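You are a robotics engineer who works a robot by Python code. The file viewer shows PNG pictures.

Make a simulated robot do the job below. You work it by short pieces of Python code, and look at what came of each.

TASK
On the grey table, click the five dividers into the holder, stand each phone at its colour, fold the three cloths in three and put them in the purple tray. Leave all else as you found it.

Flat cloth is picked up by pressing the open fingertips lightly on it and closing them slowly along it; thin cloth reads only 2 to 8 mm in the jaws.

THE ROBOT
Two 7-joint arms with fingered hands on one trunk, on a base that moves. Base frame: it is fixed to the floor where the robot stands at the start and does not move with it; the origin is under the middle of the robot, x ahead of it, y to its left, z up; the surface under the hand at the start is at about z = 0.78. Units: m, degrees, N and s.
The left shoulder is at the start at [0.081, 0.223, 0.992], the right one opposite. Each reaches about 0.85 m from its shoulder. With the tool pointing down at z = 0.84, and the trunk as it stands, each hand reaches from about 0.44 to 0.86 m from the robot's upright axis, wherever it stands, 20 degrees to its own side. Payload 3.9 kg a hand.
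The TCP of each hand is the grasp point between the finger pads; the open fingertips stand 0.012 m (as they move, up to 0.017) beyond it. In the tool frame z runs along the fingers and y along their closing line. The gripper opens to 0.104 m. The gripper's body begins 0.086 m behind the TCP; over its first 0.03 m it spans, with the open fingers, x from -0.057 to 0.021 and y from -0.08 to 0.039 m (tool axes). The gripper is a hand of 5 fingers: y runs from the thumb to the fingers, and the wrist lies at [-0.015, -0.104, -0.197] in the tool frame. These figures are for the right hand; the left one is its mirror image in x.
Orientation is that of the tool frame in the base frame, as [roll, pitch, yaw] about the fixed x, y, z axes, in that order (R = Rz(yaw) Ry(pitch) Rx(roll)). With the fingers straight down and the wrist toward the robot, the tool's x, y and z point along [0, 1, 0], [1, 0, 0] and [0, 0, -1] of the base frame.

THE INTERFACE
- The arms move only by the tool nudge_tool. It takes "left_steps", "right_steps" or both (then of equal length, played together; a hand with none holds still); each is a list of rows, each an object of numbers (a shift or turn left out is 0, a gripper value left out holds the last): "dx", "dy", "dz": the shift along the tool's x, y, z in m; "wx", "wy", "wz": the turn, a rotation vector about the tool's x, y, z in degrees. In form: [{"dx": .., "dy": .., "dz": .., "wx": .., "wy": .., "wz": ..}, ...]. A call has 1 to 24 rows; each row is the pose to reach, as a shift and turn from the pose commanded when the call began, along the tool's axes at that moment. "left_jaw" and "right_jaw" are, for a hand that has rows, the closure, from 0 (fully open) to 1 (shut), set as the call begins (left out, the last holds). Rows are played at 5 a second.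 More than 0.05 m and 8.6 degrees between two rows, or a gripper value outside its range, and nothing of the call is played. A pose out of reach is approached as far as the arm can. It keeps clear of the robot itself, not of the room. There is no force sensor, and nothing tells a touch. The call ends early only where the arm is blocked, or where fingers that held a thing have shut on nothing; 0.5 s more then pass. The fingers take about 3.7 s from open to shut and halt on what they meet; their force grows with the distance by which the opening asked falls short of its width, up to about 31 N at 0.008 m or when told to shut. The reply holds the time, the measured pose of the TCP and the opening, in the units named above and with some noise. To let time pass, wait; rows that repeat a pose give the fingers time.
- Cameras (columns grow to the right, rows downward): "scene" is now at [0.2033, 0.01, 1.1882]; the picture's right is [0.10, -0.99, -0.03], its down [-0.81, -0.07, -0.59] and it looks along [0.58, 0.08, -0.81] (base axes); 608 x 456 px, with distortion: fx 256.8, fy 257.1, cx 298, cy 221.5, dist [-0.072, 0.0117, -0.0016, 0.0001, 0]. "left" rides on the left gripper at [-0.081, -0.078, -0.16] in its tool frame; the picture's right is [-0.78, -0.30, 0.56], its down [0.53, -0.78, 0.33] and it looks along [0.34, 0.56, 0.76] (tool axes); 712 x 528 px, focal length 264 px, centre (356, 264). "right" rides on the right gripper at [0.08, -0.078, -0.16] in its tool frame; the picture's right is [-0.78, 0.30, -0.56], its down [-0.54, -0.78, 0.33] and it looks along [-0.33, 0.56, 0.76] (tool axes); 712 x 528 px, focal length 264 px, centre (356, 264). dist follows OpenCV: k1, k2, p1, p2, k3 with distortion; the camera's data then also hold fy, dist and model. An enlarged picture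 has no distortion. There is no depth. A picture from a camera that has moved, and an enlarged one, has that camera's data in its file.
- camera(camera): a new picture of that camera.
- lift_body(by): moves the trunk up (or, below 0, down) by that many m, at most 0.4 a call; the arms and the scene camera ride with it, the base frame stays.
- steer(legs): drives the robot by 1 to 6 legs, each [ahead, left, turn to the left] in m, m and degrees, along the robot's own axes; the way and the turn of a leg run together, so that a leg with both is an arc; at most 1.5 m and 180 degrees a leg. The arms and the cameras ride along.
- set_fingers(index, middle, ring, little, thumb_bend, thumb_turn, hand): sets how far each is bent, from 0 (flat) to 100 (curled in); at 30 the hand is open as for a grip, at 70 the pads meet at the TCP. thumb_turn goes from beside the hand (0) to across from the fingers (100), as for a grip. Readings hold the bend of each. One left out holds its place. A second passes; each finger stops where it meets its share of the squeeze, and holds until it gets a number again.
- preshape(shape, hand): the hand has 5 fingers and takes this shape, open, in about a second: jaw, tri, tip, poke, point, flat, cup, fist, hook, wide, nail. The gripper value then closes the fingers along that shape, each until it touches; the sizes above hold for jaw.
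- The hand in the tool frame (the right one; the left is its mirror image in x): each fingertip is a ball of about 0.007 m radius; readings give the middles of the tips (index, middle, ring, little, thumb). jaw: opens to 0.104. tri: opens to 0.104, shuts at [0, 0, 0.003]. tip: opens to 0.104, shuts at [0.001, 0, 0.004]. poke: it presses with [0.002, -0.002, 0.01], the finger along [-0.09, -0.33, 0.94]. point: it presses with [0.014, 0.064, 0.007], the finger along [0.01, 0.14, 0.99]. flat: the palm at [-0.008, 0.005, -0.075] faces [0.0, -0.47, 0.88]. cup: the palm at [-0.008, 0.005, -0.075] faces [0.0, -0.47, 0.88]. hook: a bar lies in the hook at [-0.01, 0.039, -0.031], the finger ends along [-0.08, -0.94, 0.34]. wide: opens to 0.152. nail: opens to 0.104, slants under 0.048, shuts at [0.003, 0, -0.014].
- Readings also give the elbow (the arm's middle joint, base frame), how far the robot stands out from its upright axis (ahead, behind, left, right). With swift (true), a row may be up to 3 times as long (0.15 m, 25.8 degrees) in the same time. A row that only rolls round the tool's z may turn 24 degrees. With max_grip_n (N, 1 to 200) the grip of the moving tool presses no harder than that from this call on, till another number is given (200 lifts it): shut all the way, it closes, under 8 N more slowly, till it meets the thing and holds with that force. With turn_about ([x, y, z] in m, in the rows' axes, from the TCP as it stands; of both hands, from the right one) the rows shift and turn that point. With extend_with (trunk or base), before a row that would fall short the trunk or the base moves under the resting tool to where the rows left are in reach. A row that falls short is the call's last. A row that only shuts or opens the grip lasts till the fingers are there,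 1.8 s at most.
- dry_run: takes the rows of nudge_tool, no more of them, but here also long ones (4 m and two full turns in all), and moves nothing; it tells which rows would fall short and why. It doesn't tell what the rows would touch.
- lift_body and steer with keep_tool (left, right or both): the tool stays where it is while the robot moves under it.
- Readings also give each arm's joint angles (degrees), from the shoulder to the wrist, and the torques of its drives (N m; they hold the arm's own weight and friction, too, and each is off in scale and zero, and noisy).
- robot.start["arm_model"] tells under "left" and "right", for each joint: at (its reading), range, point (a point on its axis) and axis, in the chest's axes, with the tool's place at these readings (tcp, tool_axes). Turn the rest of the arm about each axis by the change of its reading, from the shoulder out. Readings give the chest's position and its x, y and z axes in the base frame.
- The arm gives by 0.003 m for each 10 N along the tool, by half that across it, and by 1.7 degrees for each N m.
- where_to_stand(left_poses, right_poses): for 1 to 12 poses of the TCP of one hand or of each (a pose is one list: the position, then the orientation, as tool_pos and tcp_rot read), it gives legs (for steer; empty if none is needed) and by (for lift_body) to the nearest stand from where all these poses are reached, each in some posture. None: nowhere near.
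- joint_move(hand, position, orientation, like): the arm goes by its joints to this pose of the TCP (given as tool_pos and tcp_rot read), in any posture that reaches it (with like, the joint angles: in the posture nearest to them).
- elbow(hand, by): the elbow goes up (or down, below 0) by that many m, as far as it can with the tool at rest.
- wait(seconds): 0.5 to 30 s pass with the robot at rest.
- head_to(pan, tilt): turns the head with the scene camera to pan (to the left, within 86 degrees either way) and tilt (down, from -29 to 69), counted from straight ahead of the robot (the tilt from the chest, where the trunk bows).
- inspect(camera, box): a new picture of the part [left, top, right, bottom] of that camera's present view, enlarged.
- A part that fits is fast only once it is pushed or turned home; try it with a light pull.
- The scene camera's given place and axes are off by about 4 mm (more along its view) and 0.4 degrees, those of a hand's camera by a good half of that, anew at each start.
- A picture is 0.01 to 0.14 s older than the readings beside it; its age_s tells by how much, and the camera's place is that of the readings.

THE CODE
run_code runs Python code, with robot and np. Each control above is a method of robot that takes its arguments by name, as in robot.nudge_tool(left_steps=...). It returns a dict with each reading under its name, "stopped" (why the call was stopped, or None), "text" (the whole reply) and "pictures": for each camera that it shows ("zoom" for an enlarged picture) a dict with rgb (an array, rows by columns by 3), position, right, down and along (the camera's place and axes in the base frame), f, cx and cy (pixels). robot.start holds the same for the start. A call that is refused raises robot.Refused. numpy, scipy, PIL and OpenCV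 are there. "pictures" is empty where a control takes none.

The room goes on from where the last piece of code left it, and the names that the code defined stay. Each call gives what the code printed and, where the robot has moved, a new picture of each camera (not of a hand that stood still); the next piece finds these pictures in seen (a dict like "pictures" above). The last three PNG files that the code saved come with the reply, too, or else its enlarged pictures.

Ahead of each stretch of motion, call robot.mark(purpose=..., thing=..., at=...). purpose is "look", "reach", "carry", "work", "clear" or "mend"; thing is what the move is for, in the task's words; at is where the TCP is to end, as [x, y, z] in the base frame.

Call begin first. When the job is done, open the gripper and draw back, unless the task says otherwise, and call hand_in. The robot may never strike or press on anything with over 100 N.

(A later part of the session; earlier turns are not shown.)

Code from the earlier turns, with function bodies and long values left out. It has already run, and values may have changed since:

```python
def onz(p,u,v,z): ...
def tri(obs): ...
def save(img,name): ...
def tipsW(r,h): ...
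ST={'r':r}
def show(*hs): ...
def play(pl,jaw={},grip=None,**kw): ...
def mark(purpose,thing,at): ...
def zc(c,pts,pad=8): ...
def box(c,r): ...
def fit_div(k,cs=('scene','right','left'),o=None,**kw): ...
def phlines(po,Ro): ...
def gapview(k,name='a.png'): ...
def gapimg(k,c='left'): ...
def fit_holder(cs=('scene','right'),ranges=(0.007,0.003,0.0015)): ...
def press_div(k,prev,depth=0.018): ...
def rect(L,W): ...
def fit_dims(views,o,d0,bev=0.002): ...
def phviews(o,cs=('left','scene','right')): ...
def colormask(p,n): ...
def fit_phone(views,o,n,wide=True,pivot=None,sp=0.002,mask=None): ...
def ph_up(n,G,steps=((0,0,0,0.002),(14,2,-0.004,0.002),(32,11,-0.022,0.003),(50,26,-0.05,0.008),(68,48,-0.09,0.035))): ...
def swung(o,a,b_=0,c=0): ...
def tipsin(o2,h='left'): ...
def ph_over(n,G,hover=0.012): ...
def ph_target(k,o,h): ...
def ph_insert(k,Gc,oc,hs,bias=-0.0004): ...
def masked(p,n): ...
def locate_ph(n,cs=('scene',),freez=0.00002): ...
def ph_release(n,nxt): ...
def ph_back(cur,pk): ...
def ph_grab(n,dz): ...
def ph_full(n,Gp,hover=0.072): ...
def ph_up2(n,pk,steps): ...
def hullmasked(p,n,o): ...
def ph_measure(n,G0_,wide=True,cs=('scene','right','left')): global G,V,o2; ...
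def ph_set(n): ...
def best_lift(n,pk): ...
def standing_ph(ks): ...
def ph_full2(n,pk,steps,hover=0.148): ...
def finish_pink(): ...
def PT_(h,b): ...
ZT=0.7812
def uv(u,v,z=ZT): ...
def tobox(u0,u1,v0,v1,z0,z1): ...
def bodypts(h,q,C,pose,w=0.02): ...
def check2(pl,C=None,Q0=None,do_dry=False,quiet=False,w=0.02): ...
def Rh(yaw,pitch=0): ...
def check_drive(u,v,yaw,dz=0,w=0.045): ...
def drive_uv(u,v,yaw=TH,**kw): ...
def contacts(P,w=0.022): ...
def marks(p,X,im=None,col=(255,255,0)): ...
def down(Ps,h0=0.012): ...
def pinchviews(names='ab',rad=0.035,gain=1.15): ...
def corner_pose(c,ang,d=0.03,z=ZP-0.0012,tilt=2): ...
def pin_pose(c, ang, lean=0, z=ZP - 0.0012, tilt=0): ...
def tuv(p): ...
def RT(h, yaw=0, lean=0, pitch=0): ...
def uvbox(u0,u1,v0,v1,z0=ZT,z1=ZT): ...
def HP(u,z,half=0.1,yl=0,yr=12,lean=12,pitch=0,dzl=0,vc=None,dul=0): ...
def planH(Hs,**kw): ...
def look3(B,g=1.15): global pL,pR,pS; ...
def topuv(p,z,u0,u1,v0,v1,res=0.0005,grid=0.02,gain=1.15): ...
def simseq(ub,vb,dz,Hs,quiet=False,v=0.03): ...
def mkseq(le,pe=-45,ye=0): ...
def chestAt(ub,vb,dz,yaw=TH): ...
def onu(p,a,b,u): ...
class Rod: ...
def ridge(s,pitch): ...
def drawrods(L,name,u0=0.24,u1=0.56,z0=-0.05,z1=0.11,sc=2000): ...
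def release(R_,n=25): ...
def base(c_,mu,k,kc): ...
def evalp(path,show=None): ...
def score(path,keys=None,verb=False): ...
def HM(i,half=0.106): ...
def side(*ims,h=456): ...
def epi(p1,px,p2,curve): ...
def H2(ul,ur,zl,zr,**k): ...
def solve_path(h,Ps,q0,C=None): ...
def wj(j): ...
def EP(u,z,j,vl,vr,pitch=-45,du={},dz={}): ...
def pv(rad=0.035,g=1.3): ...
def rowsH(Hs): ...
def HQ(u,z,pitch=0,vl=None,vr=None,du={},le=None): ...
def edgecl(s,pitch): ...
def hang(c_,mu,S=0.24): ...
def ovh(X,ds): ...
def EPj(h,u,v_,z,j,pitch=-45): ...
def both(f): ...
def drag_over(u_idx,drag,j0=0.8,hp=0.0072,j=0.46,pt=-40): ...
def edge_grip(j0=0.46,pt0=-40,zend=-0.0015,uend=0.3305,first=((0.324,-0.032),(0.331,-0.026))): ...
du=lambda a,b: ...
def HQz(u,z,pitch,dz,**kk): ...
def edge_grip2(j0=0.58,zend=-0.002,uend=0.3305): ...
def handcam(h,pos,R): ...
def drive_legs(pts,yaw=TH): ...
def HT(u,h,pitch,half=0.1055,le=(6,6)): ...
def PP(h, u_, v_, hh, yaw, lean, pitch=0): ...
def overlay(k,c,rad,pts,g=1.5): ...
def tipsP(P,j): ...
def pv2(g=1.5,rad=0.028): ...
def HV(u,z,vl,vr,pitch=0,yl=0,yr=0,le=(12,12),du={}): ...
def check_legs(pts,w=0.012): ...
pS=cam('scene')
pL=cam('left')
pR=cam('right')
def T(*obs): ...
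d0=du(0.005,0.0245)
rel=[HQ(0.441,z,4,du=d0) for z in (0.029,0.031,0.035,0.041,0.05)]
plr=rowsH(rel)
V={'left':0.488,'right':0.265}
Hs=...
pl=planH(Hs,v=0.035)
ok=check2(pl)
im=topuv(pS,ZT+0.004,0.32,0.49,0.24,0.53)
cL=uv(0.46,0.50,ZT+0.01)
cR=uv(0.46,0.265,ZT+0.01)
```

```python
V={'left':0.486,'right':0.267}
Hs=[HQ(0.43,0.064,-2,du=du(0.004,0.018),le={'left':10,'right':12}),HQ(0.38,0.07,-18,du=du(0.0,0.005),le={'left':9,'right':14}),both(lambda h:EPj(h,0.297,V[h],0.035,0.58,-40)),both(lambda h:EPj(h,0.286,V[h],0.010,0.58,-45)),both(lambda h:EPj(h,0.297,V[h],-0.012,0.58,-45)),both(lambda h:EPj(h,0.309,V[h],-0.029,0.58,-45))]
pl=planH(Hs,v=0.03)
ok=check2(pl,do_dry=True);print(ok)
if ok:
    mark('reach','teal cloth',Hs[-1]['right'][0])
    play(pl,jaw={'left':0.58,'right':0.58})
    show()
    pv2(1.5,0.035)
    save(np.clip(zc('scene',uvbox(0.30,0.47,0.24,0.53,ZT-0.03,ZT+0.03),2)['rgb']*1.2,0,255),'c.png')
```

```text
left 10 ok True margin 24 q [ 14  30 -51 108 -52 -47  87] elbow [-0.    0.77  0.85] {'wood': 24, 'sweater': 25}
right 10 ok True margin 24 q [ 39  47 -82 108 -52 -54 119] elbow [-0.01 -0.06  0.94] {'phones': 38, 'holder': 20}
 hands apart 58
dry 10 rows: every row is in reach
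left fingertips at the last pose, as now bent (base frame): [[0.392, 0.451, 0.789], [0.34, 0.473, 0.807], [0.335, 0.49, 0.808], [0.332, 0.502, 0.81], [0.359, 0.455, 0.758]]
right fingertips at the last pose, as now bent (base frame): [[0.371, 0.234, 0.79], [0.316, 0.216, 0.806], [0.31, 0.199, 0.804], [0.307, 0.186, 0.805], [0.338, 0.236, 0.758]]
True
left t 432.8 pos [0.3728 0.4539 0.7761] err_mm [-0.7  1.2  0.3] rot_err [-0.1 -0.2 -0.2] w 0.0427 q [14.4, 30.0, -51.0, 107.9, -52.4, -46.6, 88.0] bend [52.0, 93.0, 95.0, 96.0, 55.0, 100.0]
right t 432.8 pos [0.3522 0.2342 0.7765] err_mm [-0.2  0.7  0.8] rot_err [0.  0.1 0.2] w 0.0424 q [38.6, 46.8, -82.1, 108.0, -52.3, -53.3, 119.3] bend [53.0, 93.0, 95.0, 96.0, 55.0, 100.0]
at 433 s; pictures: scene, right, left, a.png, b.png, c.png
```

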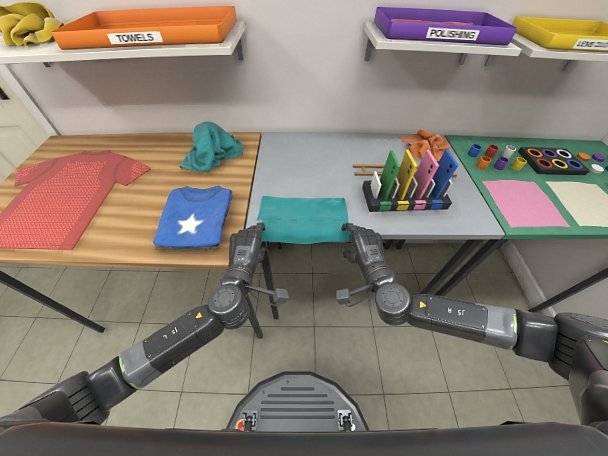

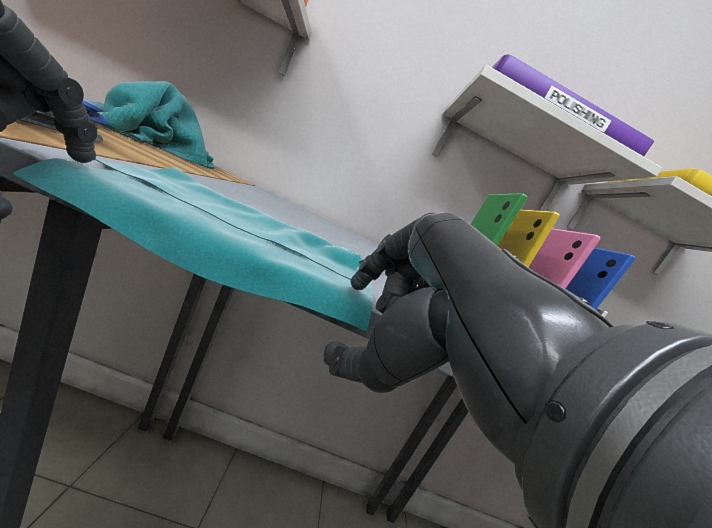

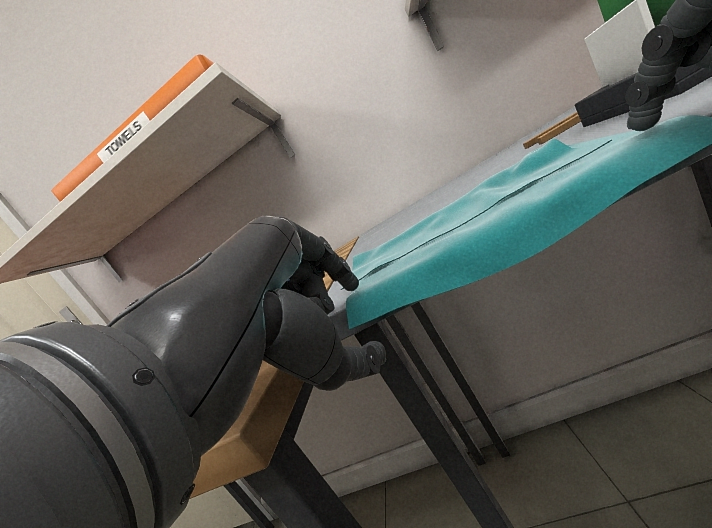

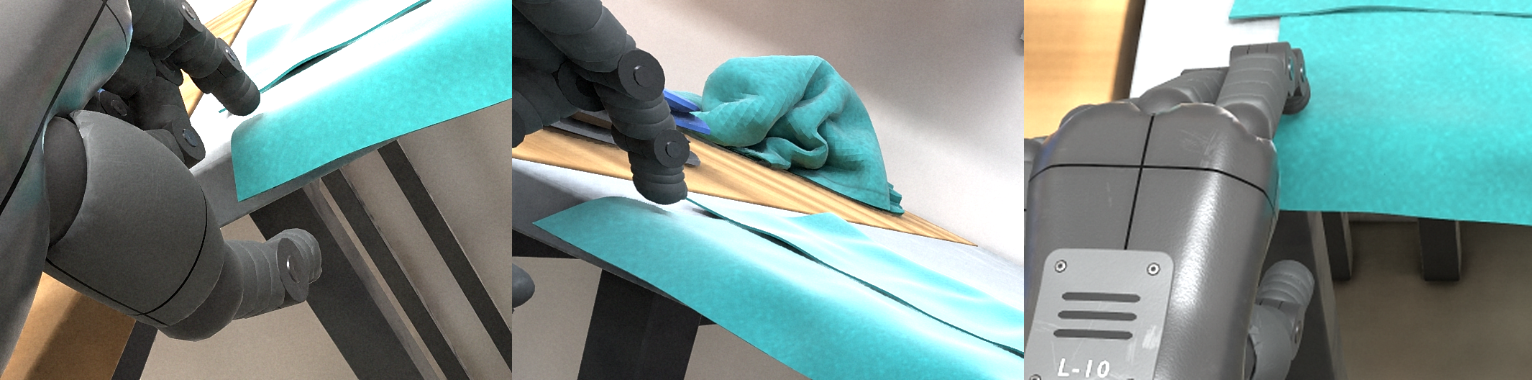

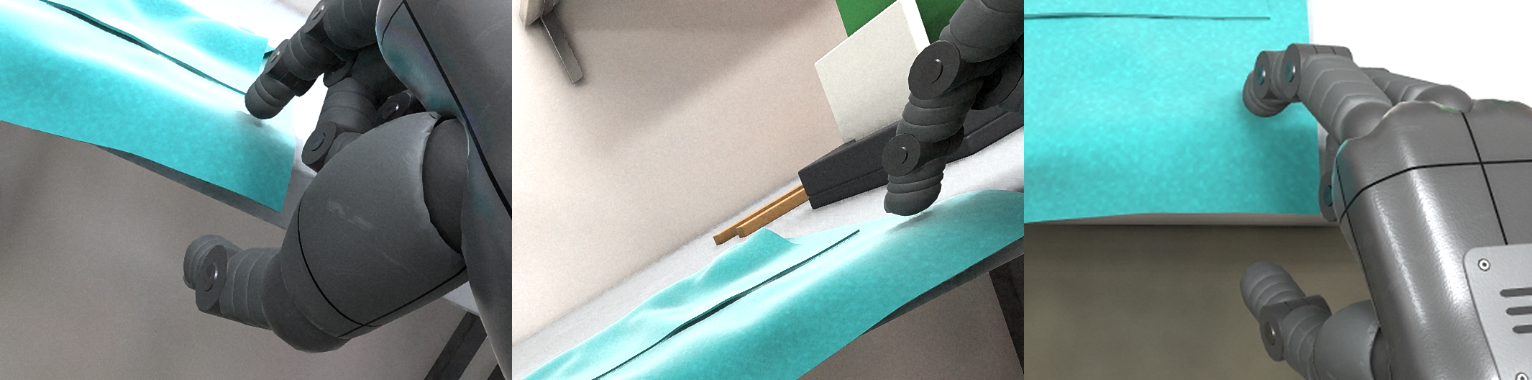

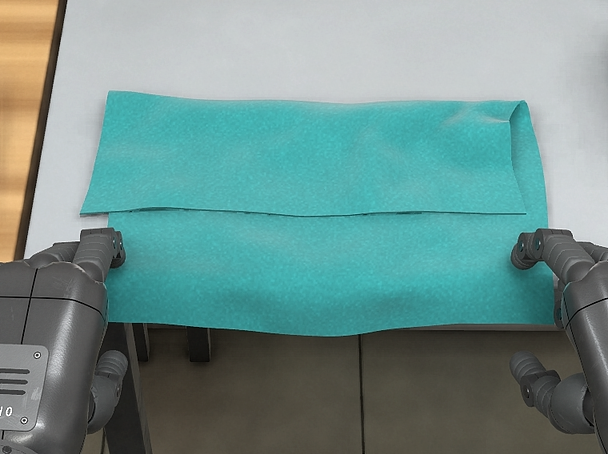

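```python
Hs=[both(lambda h:EPj(h,0.321,V[h],-0.030,0.58,-45)),both(lambda h:EPj(h,0.332,V[h],-0.0288,0.58,-45))]
play(rowsH(Hs))
play(edge_grip2(),jaw={'left':1,'right':1},grip=9)
show()
for h in('left','right'):
    t=np.array(tipsW(ST['r'],h)); print(h,np.round(np.linalg.norm(t[0]-t[4])*1e3,1),np.round(tuv(t[0])-[0,0,ZT],4),np.round(tuv(t[4])-[0,0,ZT],4))
pv2(1.1,0.03)
```

```text
left t 436.1 pos [0.3806 0.4528 0.7886] err_mm [0.  0.8 0.2] rot_err [ 0.  -0.1 -0.1] w 0.0 q [15.8, 29.9, -50.4, 108.9, -49.2, -47.0, 85.2] bend [68.0, 94.0, 96.0, 97.0, 70.0, 100.0]
right t 436.1 pos [0.3595 0.2334 0.7891] err_mm [-0.   0.6  0.7] rot_err [0.2 0.  0.2] w 0.0 q [40.5, 47.2, -82.1, 109.1, -49.6, -53.1, 117.8] bend [67.0, 93.0, 95.0, 96.0, 70.0, 100.0]
left 13.4 [0.3412 0.4848 0.0079] [ 0.3317  0.4871 -0.0013]
right 13.0 [0.3418 0.2699 0.0081] [ 0.3325  0.2672 -0.0005]
at 437 s; pictures: scene, right, left, a.png, b.png
```

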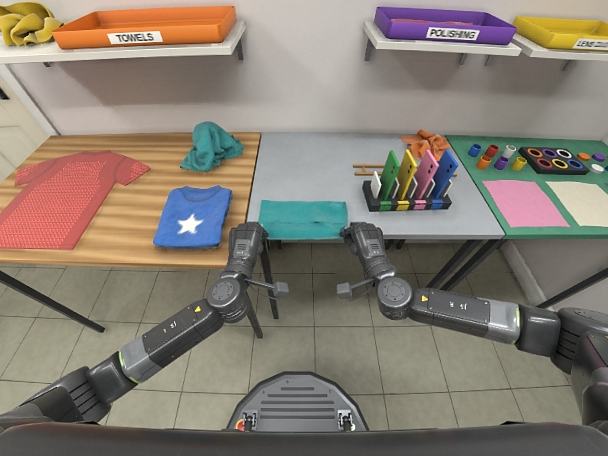

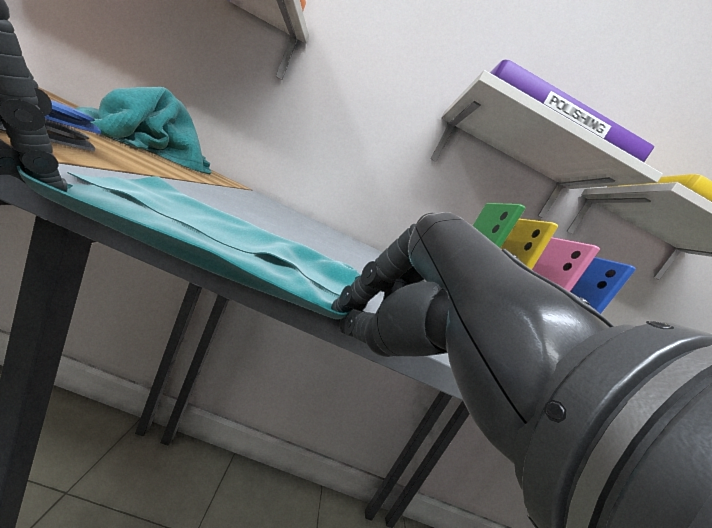

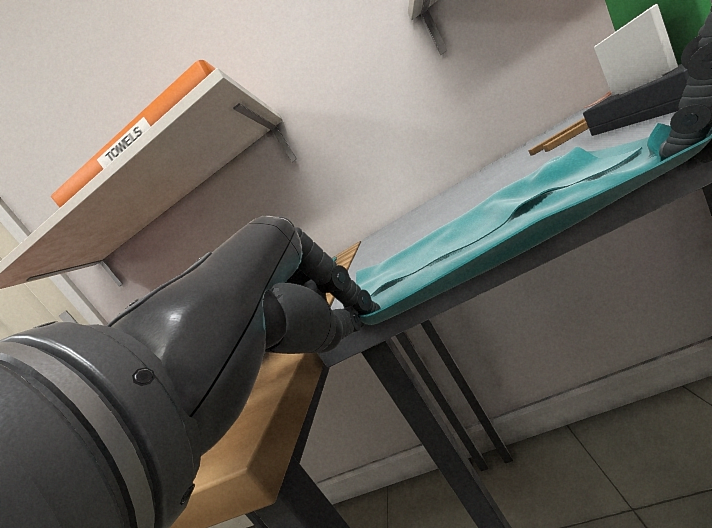

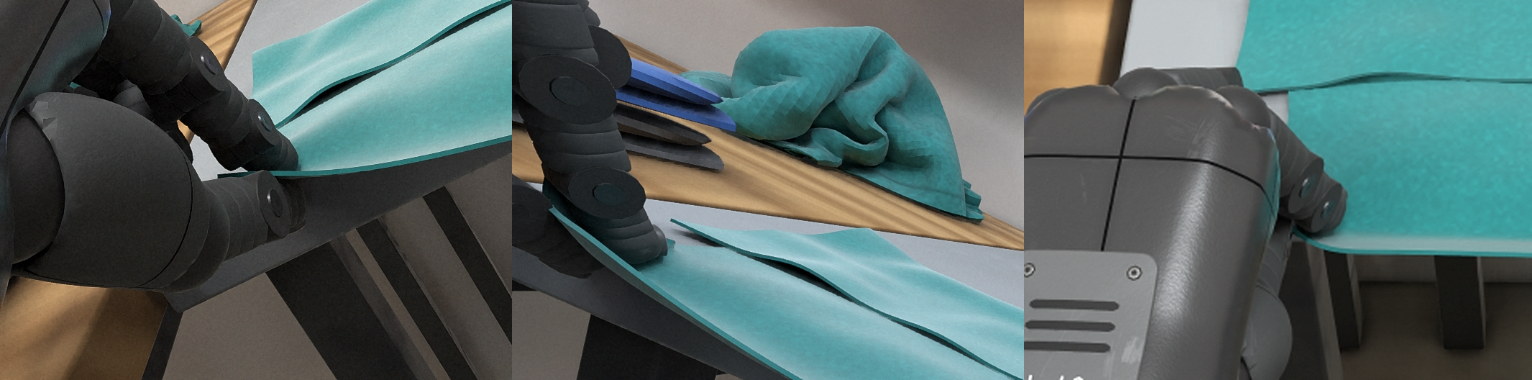

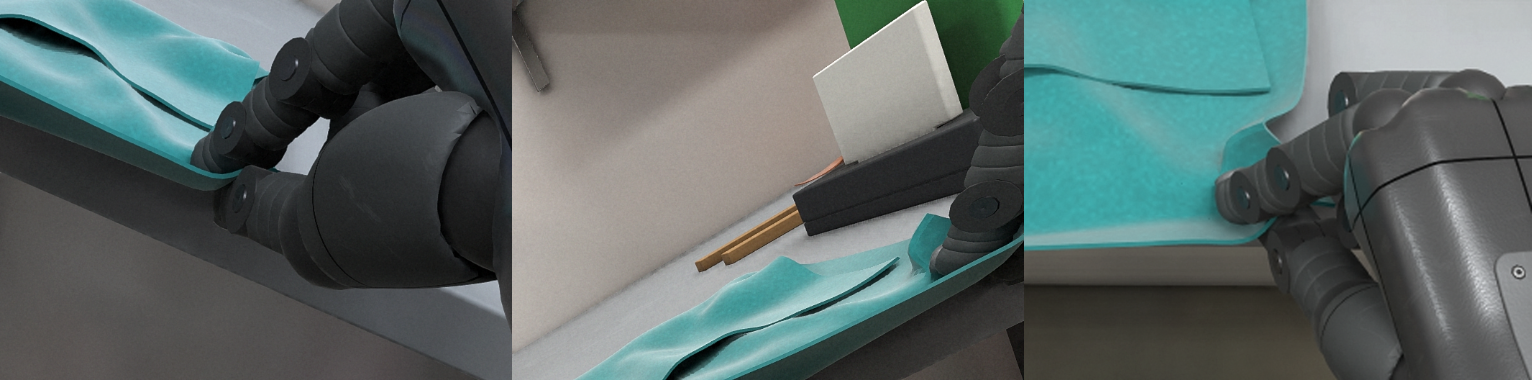

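```python
VL,VR=0.486,0.267
Hs=[HQ(0.333,0.025,-42,le={'left':8,'right':15}),HQ(0.34,0.06,-37,le={'left':9,'right':14})]
pl=planH(Hs,v=0.025)
ok=check2(pl);print(ok)
mark('work','teal cloth',Hs[-1]['right'][0])
play(pl)
show()
pv2(1.1,0.035)
```

```text
left 3 ok True margin 26 q [ 25  32 -50 118 -24 -58  70] elbow [0.05 0.78 0.88] {'sweater': 34}
right 3 ok True margin 25 q [ 50  50 -81 119 -24 -57 102] elbow [ 0.02 -0.07  0.98] {}
 hands apart 67
True
left t 437.9 pos [0.3845 0.4522 0.8411] err_mm [-0.5  1.  -0.1] rot_err [-0.2 -0.2 -0. ] w 0.0 q [24.6, 33.1, -50.7, 118.5, -24.3, -57.8, 71.0] bend [72.0, 100.0, 100.0, 100.0, 70.0, 100.0]
right t 437.9 pos [0.3645 0.2343 0.8414] err_mm [0.5 1.1 0.2] rot_err [-0.  -0.2 -0.1] w 0.0 q [49.9, 49.6, -81.3, 119.0, -24.6, -57.5, 102.0] bend [71.0, 100.0, 100.0, 100.0, 70.0, 100.0]
at 438 s; pictures: scene, right, left, a.png, b.png
```

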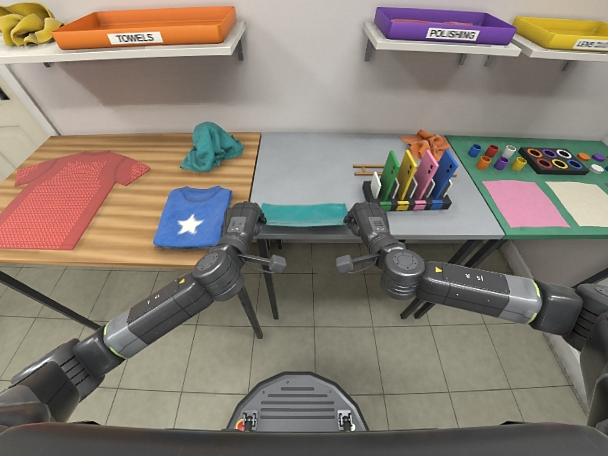

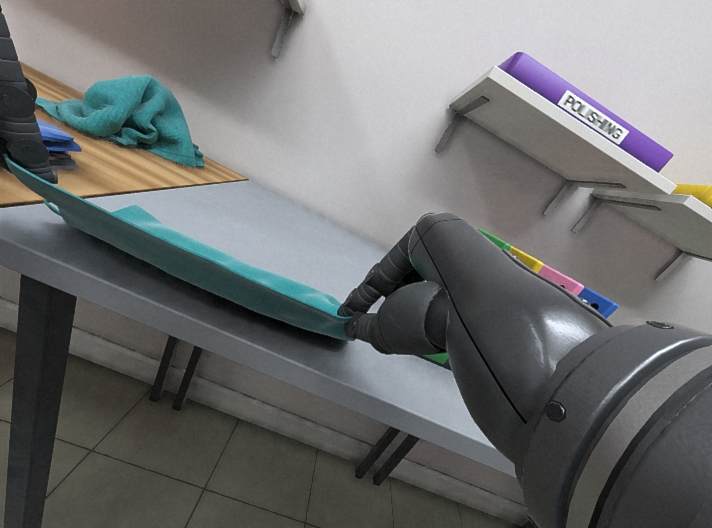

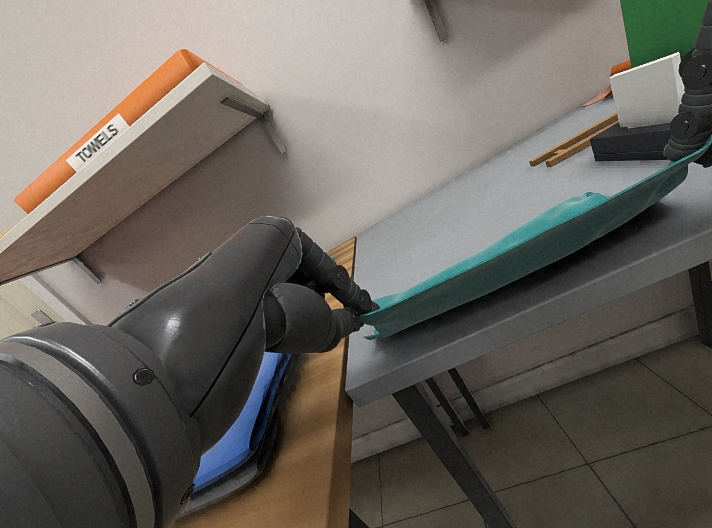

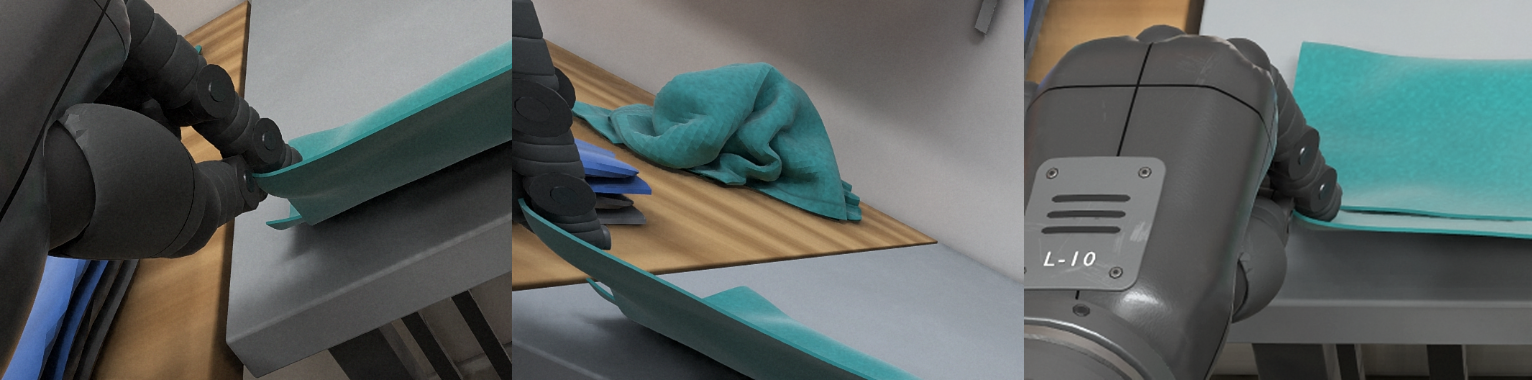

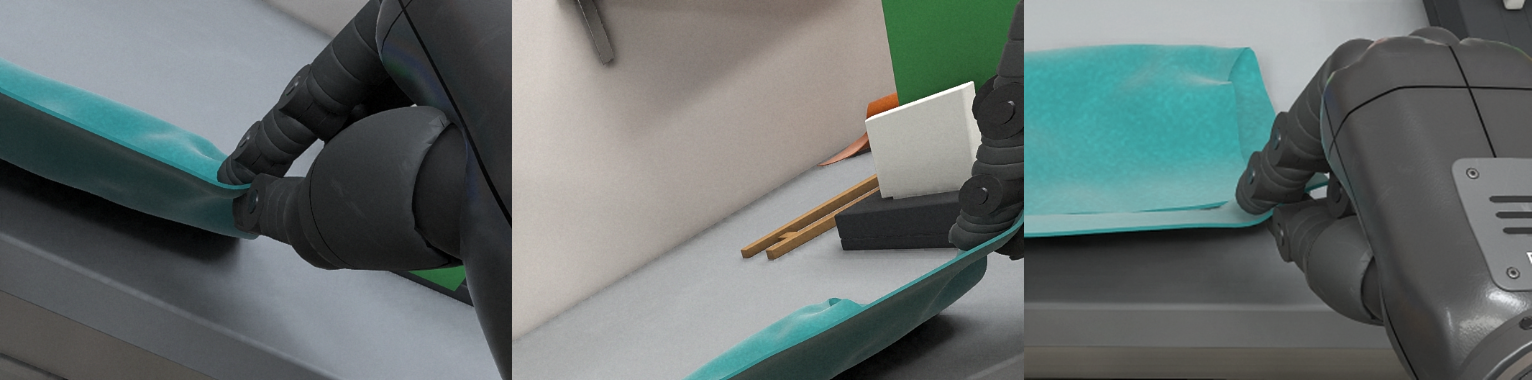

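```python
LE={'left':10,'right':12}
VL,VR=0.487,0.266
Hs=[HQ(0.36,0.16,-20),HQ(0.34,0.255,-8),HQ(0.315,0.262,-5)]
pl=planH(Hs,v=0.03)
ok=check2(pl,do_dry=True);print(ok)
if ok:
    play(pl)
    show()
    look3(uvbox(0.29,0.35,0.24,0.51,ZT,ZT+0.28),1.2)
```

```text
left 10 ok True margin 14 q [  74   33  -49  119   49 -101   67] elbow [0.2  0.76 1.06] {}
right 10 ok True margin 21 q [ 90  47 -69 120  61 -83  74] elbow [ 0.09 -0.07  1.13] {}
 hands apart 66
dry 10 rows: every row is in reach
left fingertips at the last pose, as now bent (base frame): [[0.355, 0.447, 1.043], [0.355, 0.475, 1.1], [0.353, 0.492, 1.102], [0.353, 0.505, 1.105], [0.36, 0.46, 1.041]]
right fingertips at the last pose, as now bent (base frame): [[0.338, 0.238, 1.041], [0.329, 0.216, 1.098], [0.325, 0.199, 1.101], [0.322, 0.186, 1.104], [0.332, 0.229, 1.039]]
True
left t 440.5 pos [0.3602 0.4552 1.0442] err_mm [-0.   0.6  1. ] rot_err [ 0.2 -0.   0.1] w 0.0 q [67.9, 26.8, -39.7, 119.5, 42.9, -108.7, 60.3] bend [72.0, 100.0, 100.0, 100.0, 70.0, 100.0]
right t 440.5 pos [0.3387 0.2355 1.0438] err_mm [-0.3  0.9  0.6] rot_err [ 0.1 -0.1  0.3] w 0.0 q [90.4, 47.6, -68.4, 121.0, 61.0, -83.5, 73.7] bend [71.0, 100.0, 100.0, 100.0, 70.0, 100.0]
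at 441 s; pictures: scene, right, left, a.png, b.png, c.png
```

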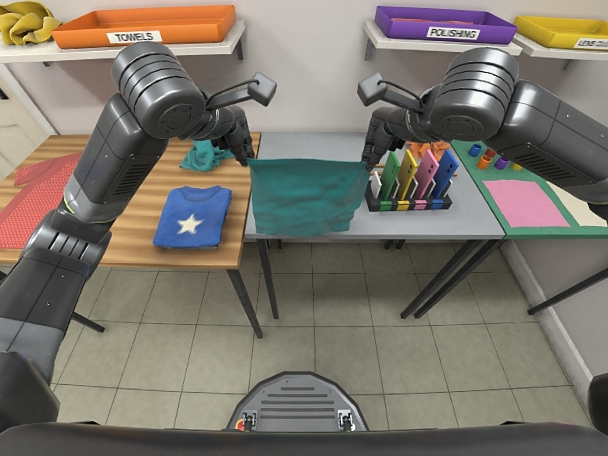

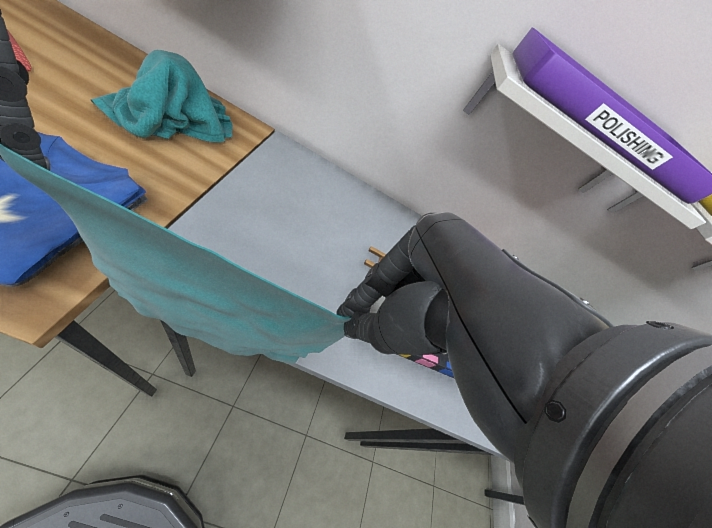

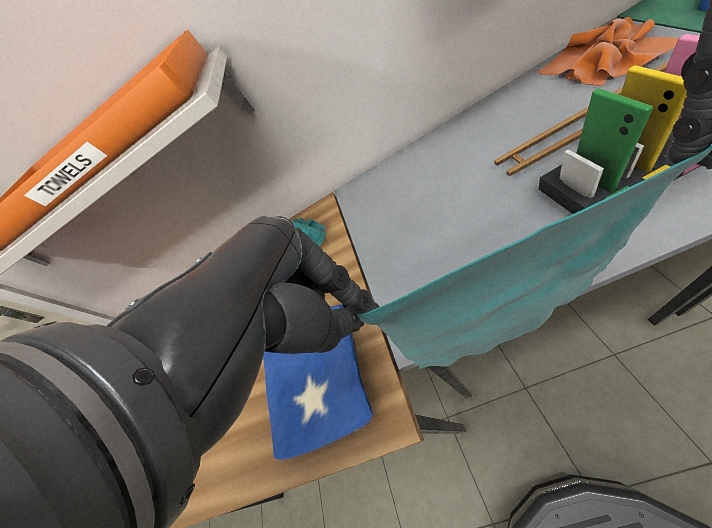

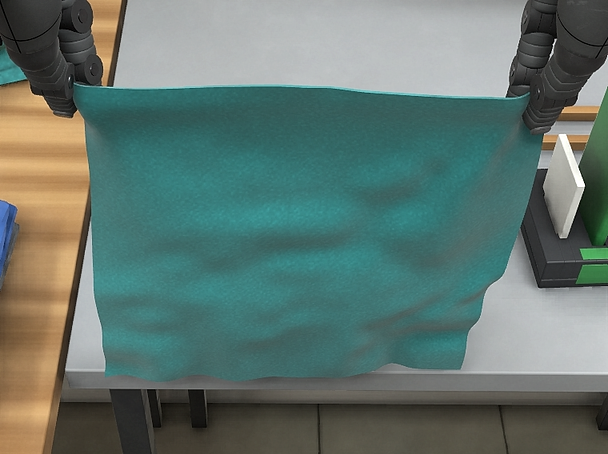

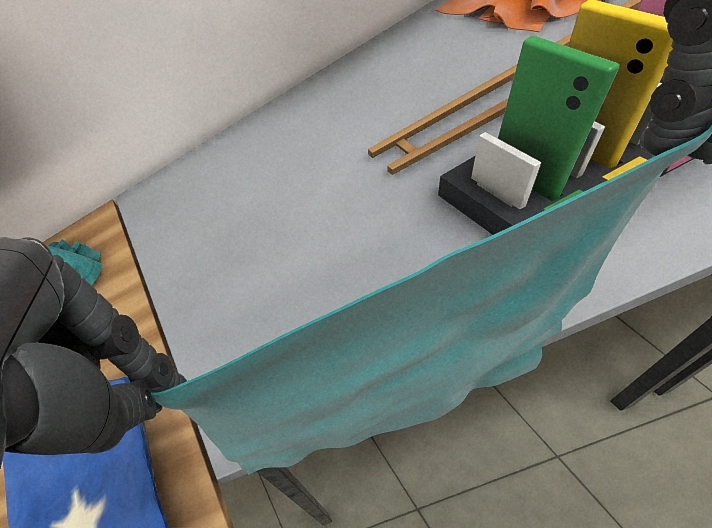

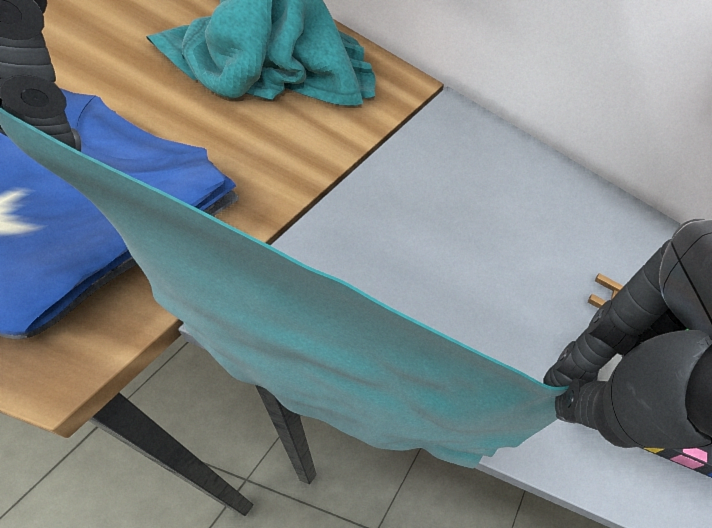

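```python
for nm,obs in (('BL',[(pS,106,376),(pL,250,473)]),('BR',[(pS,461,369),(pR,478,467)]),('BR2',[(pS,461,369),(pL,541,369)]),('TL',[(pS,74,84),(pL,152,396)])):
    X,e=tri(obs); print(nm,np.round(tuv(X)-[0,0,ZT],4),e)
for h in('left','right'):
    t=np.array(tipsW(ST['r'],h)); print(h,np.round(np.linalg.norm(t[0]-t[4])*1e3,1),np.round(tuv(t[0])-[0,0,ZT],4),np.round(tuv(t[4])-[0,0,ZT],4))
pv2(1.3,0.025)
```

```text
BL [0.3345 0.5044 0.0054] [0.0019, 0.0019]
BR [0.3342 0.256  0.0151] [0.0009, 0.0009]
BR2 [0.3087 0.2658 0.0496] [0.0003, 0.0003]
TL [0.3057 0.484  0.2782] [0.0, 0.0]
left 13.8 [0.3117 0.4793 0.2626] [0.3145 0.4924 0.2597]
right 11.9 [0.3136 0.2701 0.2599] [0.3088 0.2594 0.2578]
at 442 s; pictures: a.png, b.png
```

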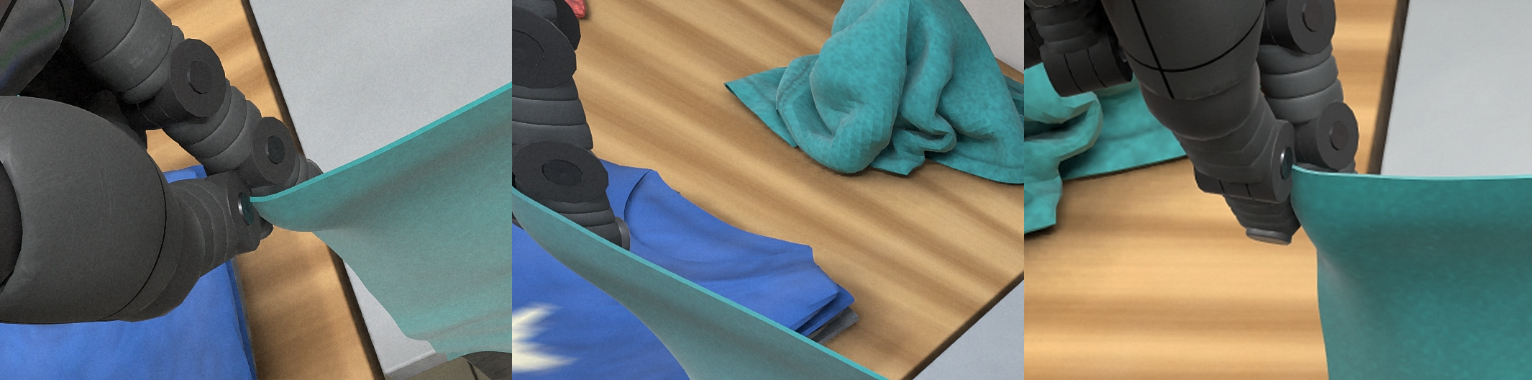

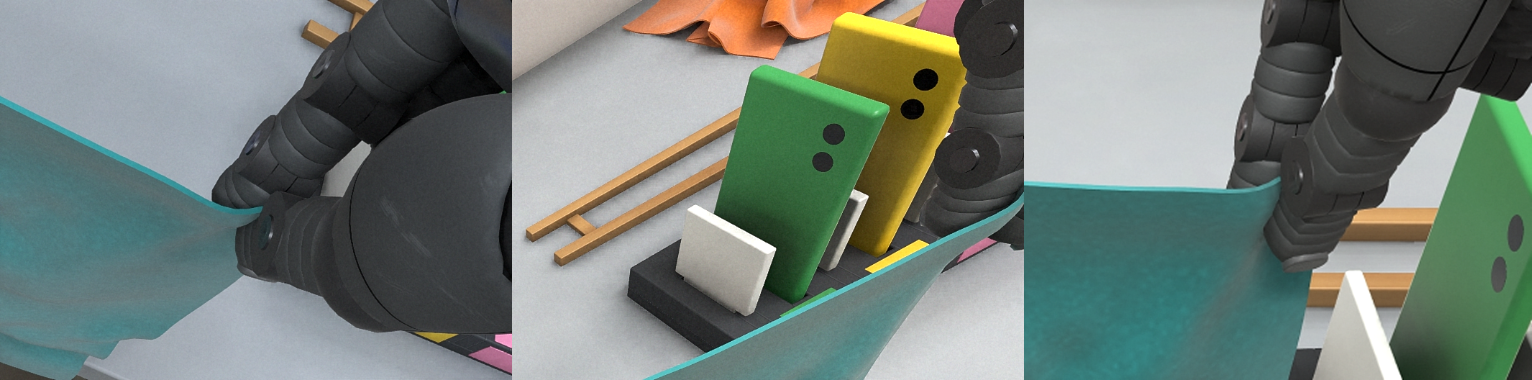

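```python
cBL=uv(0.325,0.503,ZT+0.02);cBR=uv(0.325,0.258,ZT+0.02)
ZL={k:zc(k,box(cBL,0.04),2) for k in('left','right','scene')}
ZR={k:zc(k,box(cBR,0.04),2) for k in('left','right','scene')}
save(side(*[np.clip(ZL[k]['rgb']*1.3,0,255) for k in ZL],h=456),'a.png')
save(side(*[np.clip(ZR[k]['rgb']*1.3,0,255) for k in ZR],h=456),'b.png')
print([ZL[k]['rgb'].shape for k in ZL],[ZR[k]['rgb'].shape for k in ZR])
```

```text
[(528, 712, 3), (528, 712, 3), (454, 608, 3)] [(528, 712, 3), (528, 712, 3), (454, 608, 3)]
at 442 s; pictures: a.png, b.png
```

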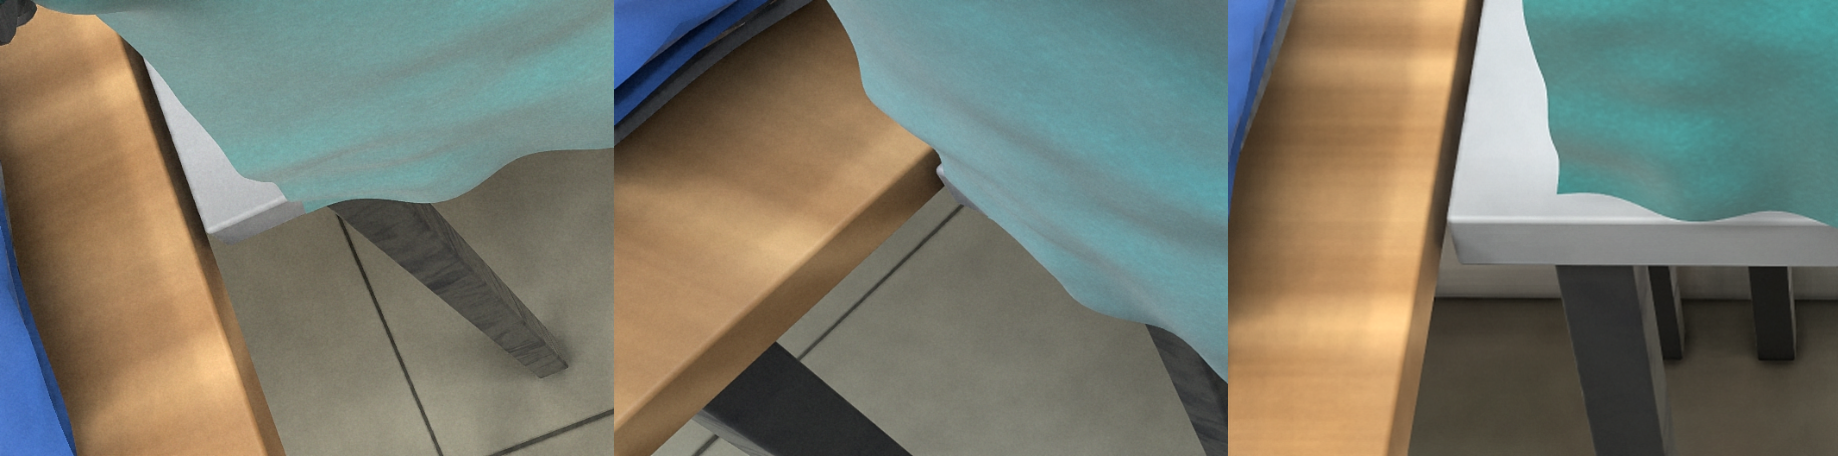

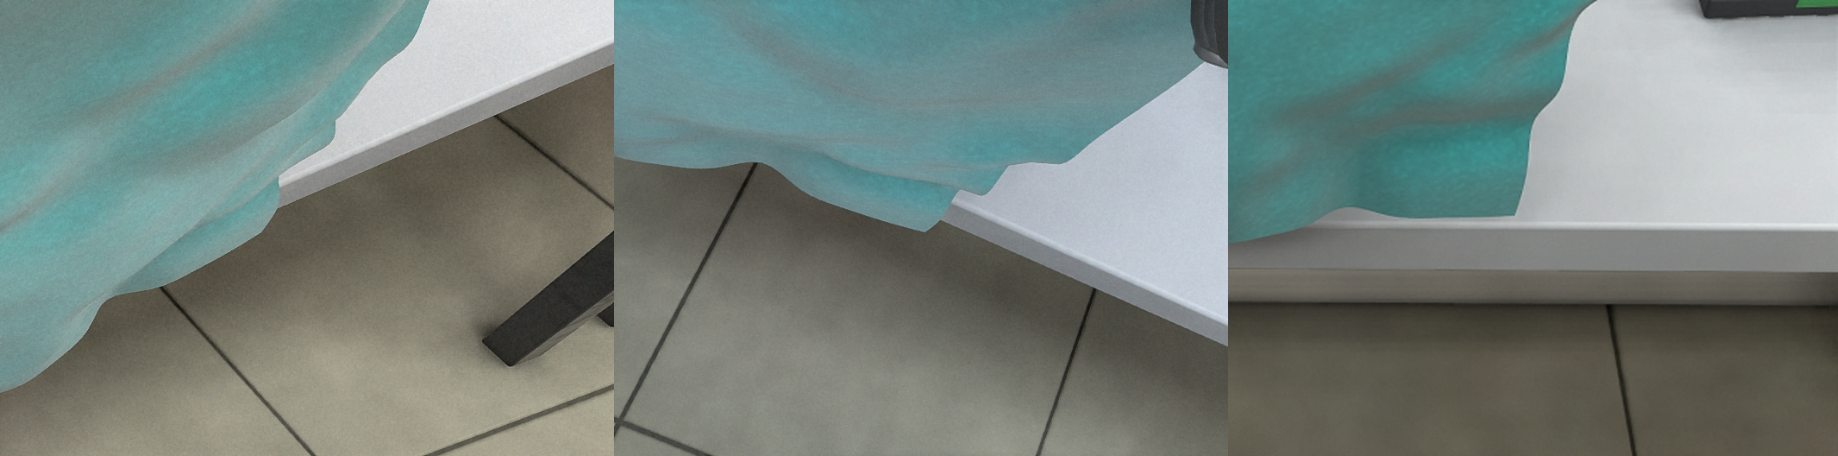

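```python
s=528/456;s2=454/456
oL=(ZR['left'],264*s,232*s);oR=(ZR['right'],312*s,232*s);oS=(ZR['scene'],288*s2,215*s2)
for o in ([oL,oR],[oL,oS],[oR,oS],[oL,oR,oS]):
    X,e=tri(o);print(np.round(tuv(X)-[0,0,ZT],4),e)
X,e=tri([(ZL['left'],289*s,201*s),(ZL['scene'],(1557-1228)*s2,194*s2)]);print(np.round(tuv(X)-[0,0,ZT],4),e)
X,e=tri([(ZL['left'],303*s,210*s),(ZL['scene'],(1557-1228)*s2,194*s2)]);print(np.round(tuv(X)-[0,0,ZT],4),e)
```

```text
[0.3233 0.2602 0.0308] [0.0004, 0.0004]
[0.3227 0.2605 0.0313] [0.0001, 0.0001]
[0.324  0.2601 0.0295] [0.0001, 0.0001]
[0.3233 0.2602 0.0306] [0.0004, 0.0004, 0.0002]
[0.3359 0.5031 0.0225] [0.0013, 0.0013]
[0.3298 0.5002 0.0305] [0.0001, 0.0001]
at 442 s; pictures: none, as the robot has not moved
```

```python
Hs=[HQ(0.312,0.21,-5),HQ(0.315,0.15,-1),HQ(0.39,0.088,3),HQ(0.48,0.068,0),HQ(0.527,0.068,-10)]
pl=planH(Hs,v=0.025)
ok=check2(pl,do_dry=True);print(ok)
if ok:
    mark('work','teal cloth',Hs[-1]['right'][0])
    play(pl)
    show()
    look3(uvbox(0.32,0.55,0.24,0.52,ZT-0.01,ZT+0.07),1.2)
```

```text
left 16 ok True margin 10 q [ 67  20 -63  66  35 -53  49] elbow [0.21 0.69 1.01] {}
right 16 ok True margin 21 q [ 75  27 -78  67  45 -44  55] elbow [0.15 0.02 1.04] {'phones': 32, 'holder': 19}
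 hands apart 66
dry 16 rows: every row is in reach
left fingertips at the last pose, as now bent (base frame): [[0.567, 0.426, 0.849], [0.561, 0.456, 0.905], [0.559, 0.473, 0.908], [0.559, 0.485, 0.91], [0.572, 0.44, 0.847]]
right fingertips at the last pose, as now bent (base frame): [[0.549, 0.219, 0.848], [0.536, 0.196, 0.904], [0.531, 0.179, 0.907], [0.528, 0.166, 0.909], [0.544, 0.209, 0.844]]
True
left t 446.0 pos [0.5719 0.4345 0.8498] err_mm [0.6 0.3 0.6] rot_err [-0.   0.1 -0.3] w 0.0 q [61.0, 16.8, -49.5, 67.1, 28.3, -57.3, 41.4] bend [72.0, 100.0, 100.0, 100.0, 70.0, 100.0]
right t 446.0 pos [0.5504 0.2155 0.8505] err_mm [0.3 1.2 1.3] rot_err [-0.2  0.  -0. ] w 0.0 q [74.4, 27.5, -77.3, 68.6, 44.3, -45.4, 55.1] bend [71.0, 100.0, 100.0, 100.0, 70.0, 100.0]
at 446 s; pictures: scene, right, left, a.png, b.png, c.png
```

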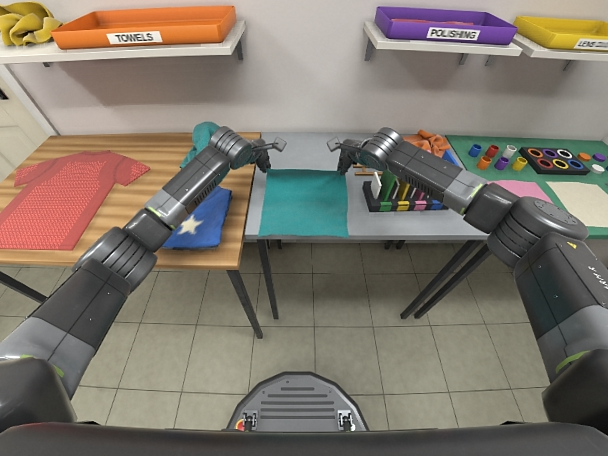

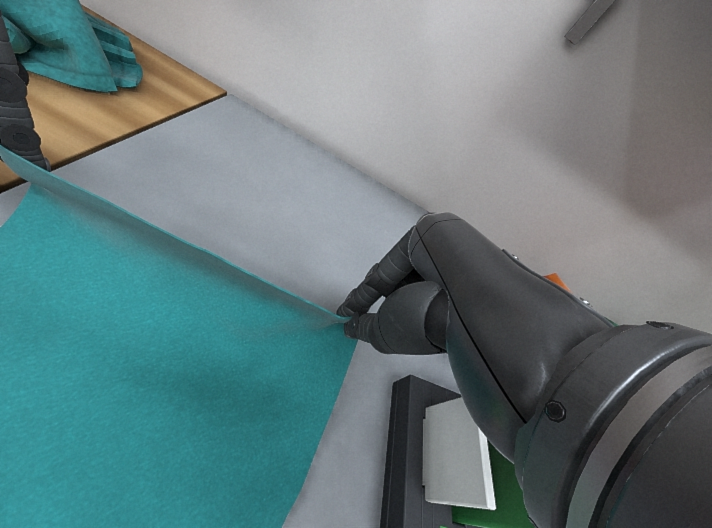

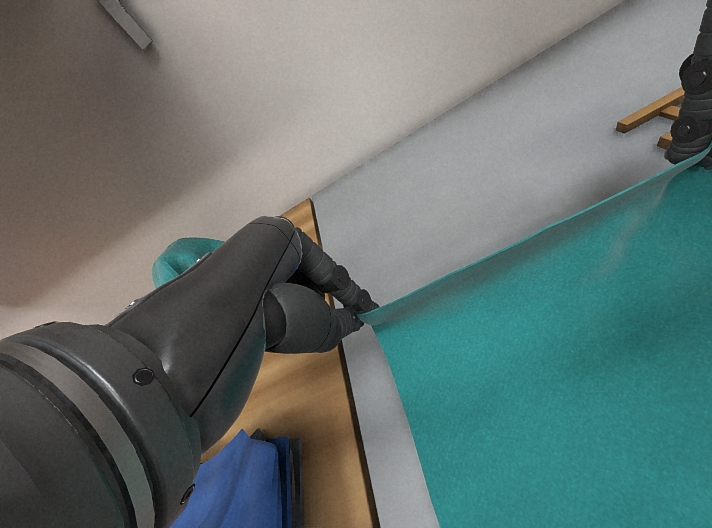

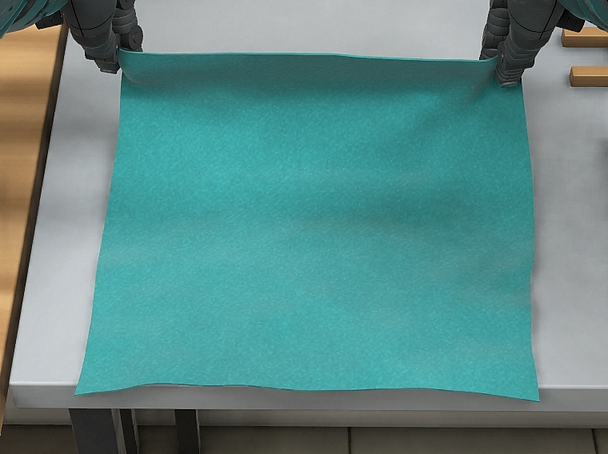

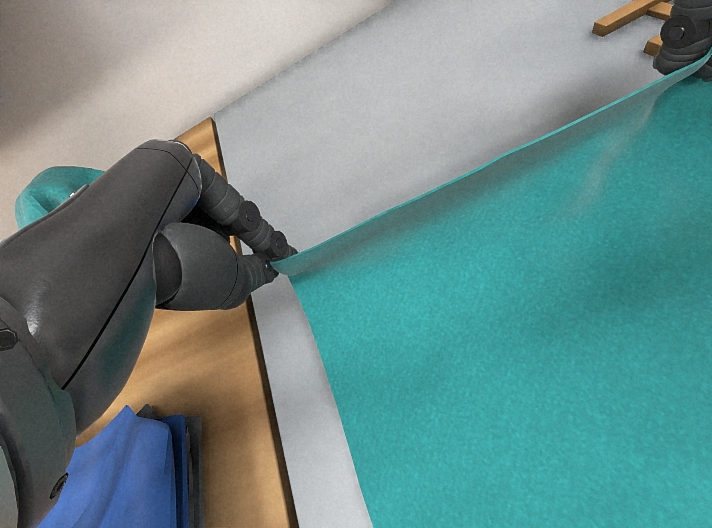

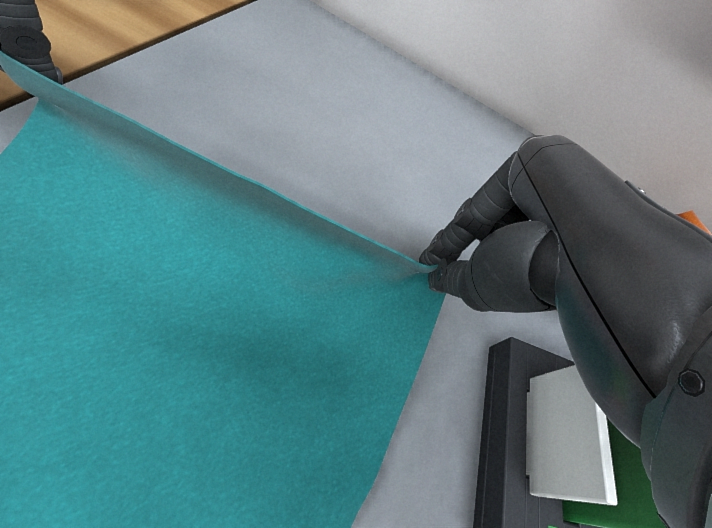

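```python
for px in ((75,394),(110,391),(150,384),(230,386),(320,391),(420,388),(480,393),(540,401),(91,320),(105,220),(118,130),(533,320),(534,220),(528,130)):
    print(px,np.round(tuv(onz(pS,*px,ZT+0.002)),4))
for h in('left','right'):
    t=np.array(tipsW(ST['r'],h)); print(h,np.round(np.linalg.norm(t[0]-t[4])*1e3,1),np.round(tuv(t[0])-[0,0,ZT],4),np.round(tuv(t[4])-[0,0,ZT],4))
X,e=tri([(pS,117,50),(pL,270,263)]);print(np.round(tuv(X)-[0,0,ZT],4),e)
# top edge line
for px in ((200,52),(300,54),(400,58),(480,59)):
    try: print(px, epi(pS,px,pL,[(270,263),(300,253),(400,207),(470,172),(503,153),(560,131),(640,94),(705,62)]))
    except Exception as e: print(e)
```

```text
(75, 394) [0.3351 0.5012 0.7832]
(110, 391) [0.3371 0.4829 0.7832]
(150, 384) [0.3418 0.4621 0.7832]
(230, 386) [0.3406 0.4195 0.7832]
(320, 391) [0.3375 0.3718 0.7832]
(420, 388) [0.3396 0.3187 0.7832]
(480, 393) [0.3365 0.2872 0.7832]
(540, 401) [0.3314 0.2561 0.7832]
(91, 320) [0.3854 0.4974 0.7832]
(105, 220) [0.4611 0.4962 0.7832]
(118, 130) [0.5385 0.4947 0.7832]
(533, 320) [0.3863 0.2531 0.7832]
(534, 220) [0.4622 0.2433 0.7832]
(528, 130) [0.5397 0.2377 0.7832]
left 13.8 [0.5244 0.479  0.068 ] [0.5275 0.4921 0.0652]
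right 11.9 [0.5265 0.2705 0.0665] [0.5218 0.2598 0.0641]
[0.5211 0.486  0.0792] [0.0007, 0.0007]
(200, 52) (array([0.5129, 0.4386, 0.8664]), 0.0)
(300, 54) (array([0.513 , 0.3822, 0.865 ]), 0.0002)
(400, 58) (array([0.5122, 0.3255, 0.863 ]), 0.0002)
(480, 59) (array([0.5124, 0.2802, 0.862 ]), 0.0006)
at 446 s; pictures: none, as the robot has not moved
```

```python
Hs=[HQ(0.503,0.074,-16),HQ(0.468,0.060,-28),HQ(0.449,0.038,-38),HQ(0.443,0.022,-42)]
pl=planH(Hs,v=0.018)
ok=check2(pl,do_dry=True);print(ok)
if ok:
    mark('work','teal cloth',Hs[-1]['right'][0])
    play(pl)
    show()
    look3(uvbox(0.32,0.52,0.24,0.52,ZT-0.01,ZT+0.03),1.2)
```

```text
left 8 ok True margin 41 q [ 28  22 -44  92 -32 -36  74] elbow [0.07 0.72 0.87] {'table': 0, 'sweater': 22}
right 8 ok True margin 49 q [ 43  36 -66  93 -34 -41  99] elbow [ 0.04 -0.01  0.93] {'phones': 32, 'holder': 9, 'table': 0}
 hands apart 66
dry 8 rows: every row is in reach
left fingertips at the last pose, as now bent (base frame): [[0.484, 0.434, 0.801], [0.45, 0.466, 0.844], [0.447, 0.483, 0.845], [0.446, 0.496, 0.846], [0.49, 0.448, 0.802]]
right fingertips at the last pose, as now bent (base frame): [[0.467, 0.227, 0.802], [0.426, 0.206, 0.843], [0.42, 0.19, 0.844], [0.416, 0.177, 0.845], [0.464, 0.216, 0.797]]
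False
at 446 s; pictures: scene
```

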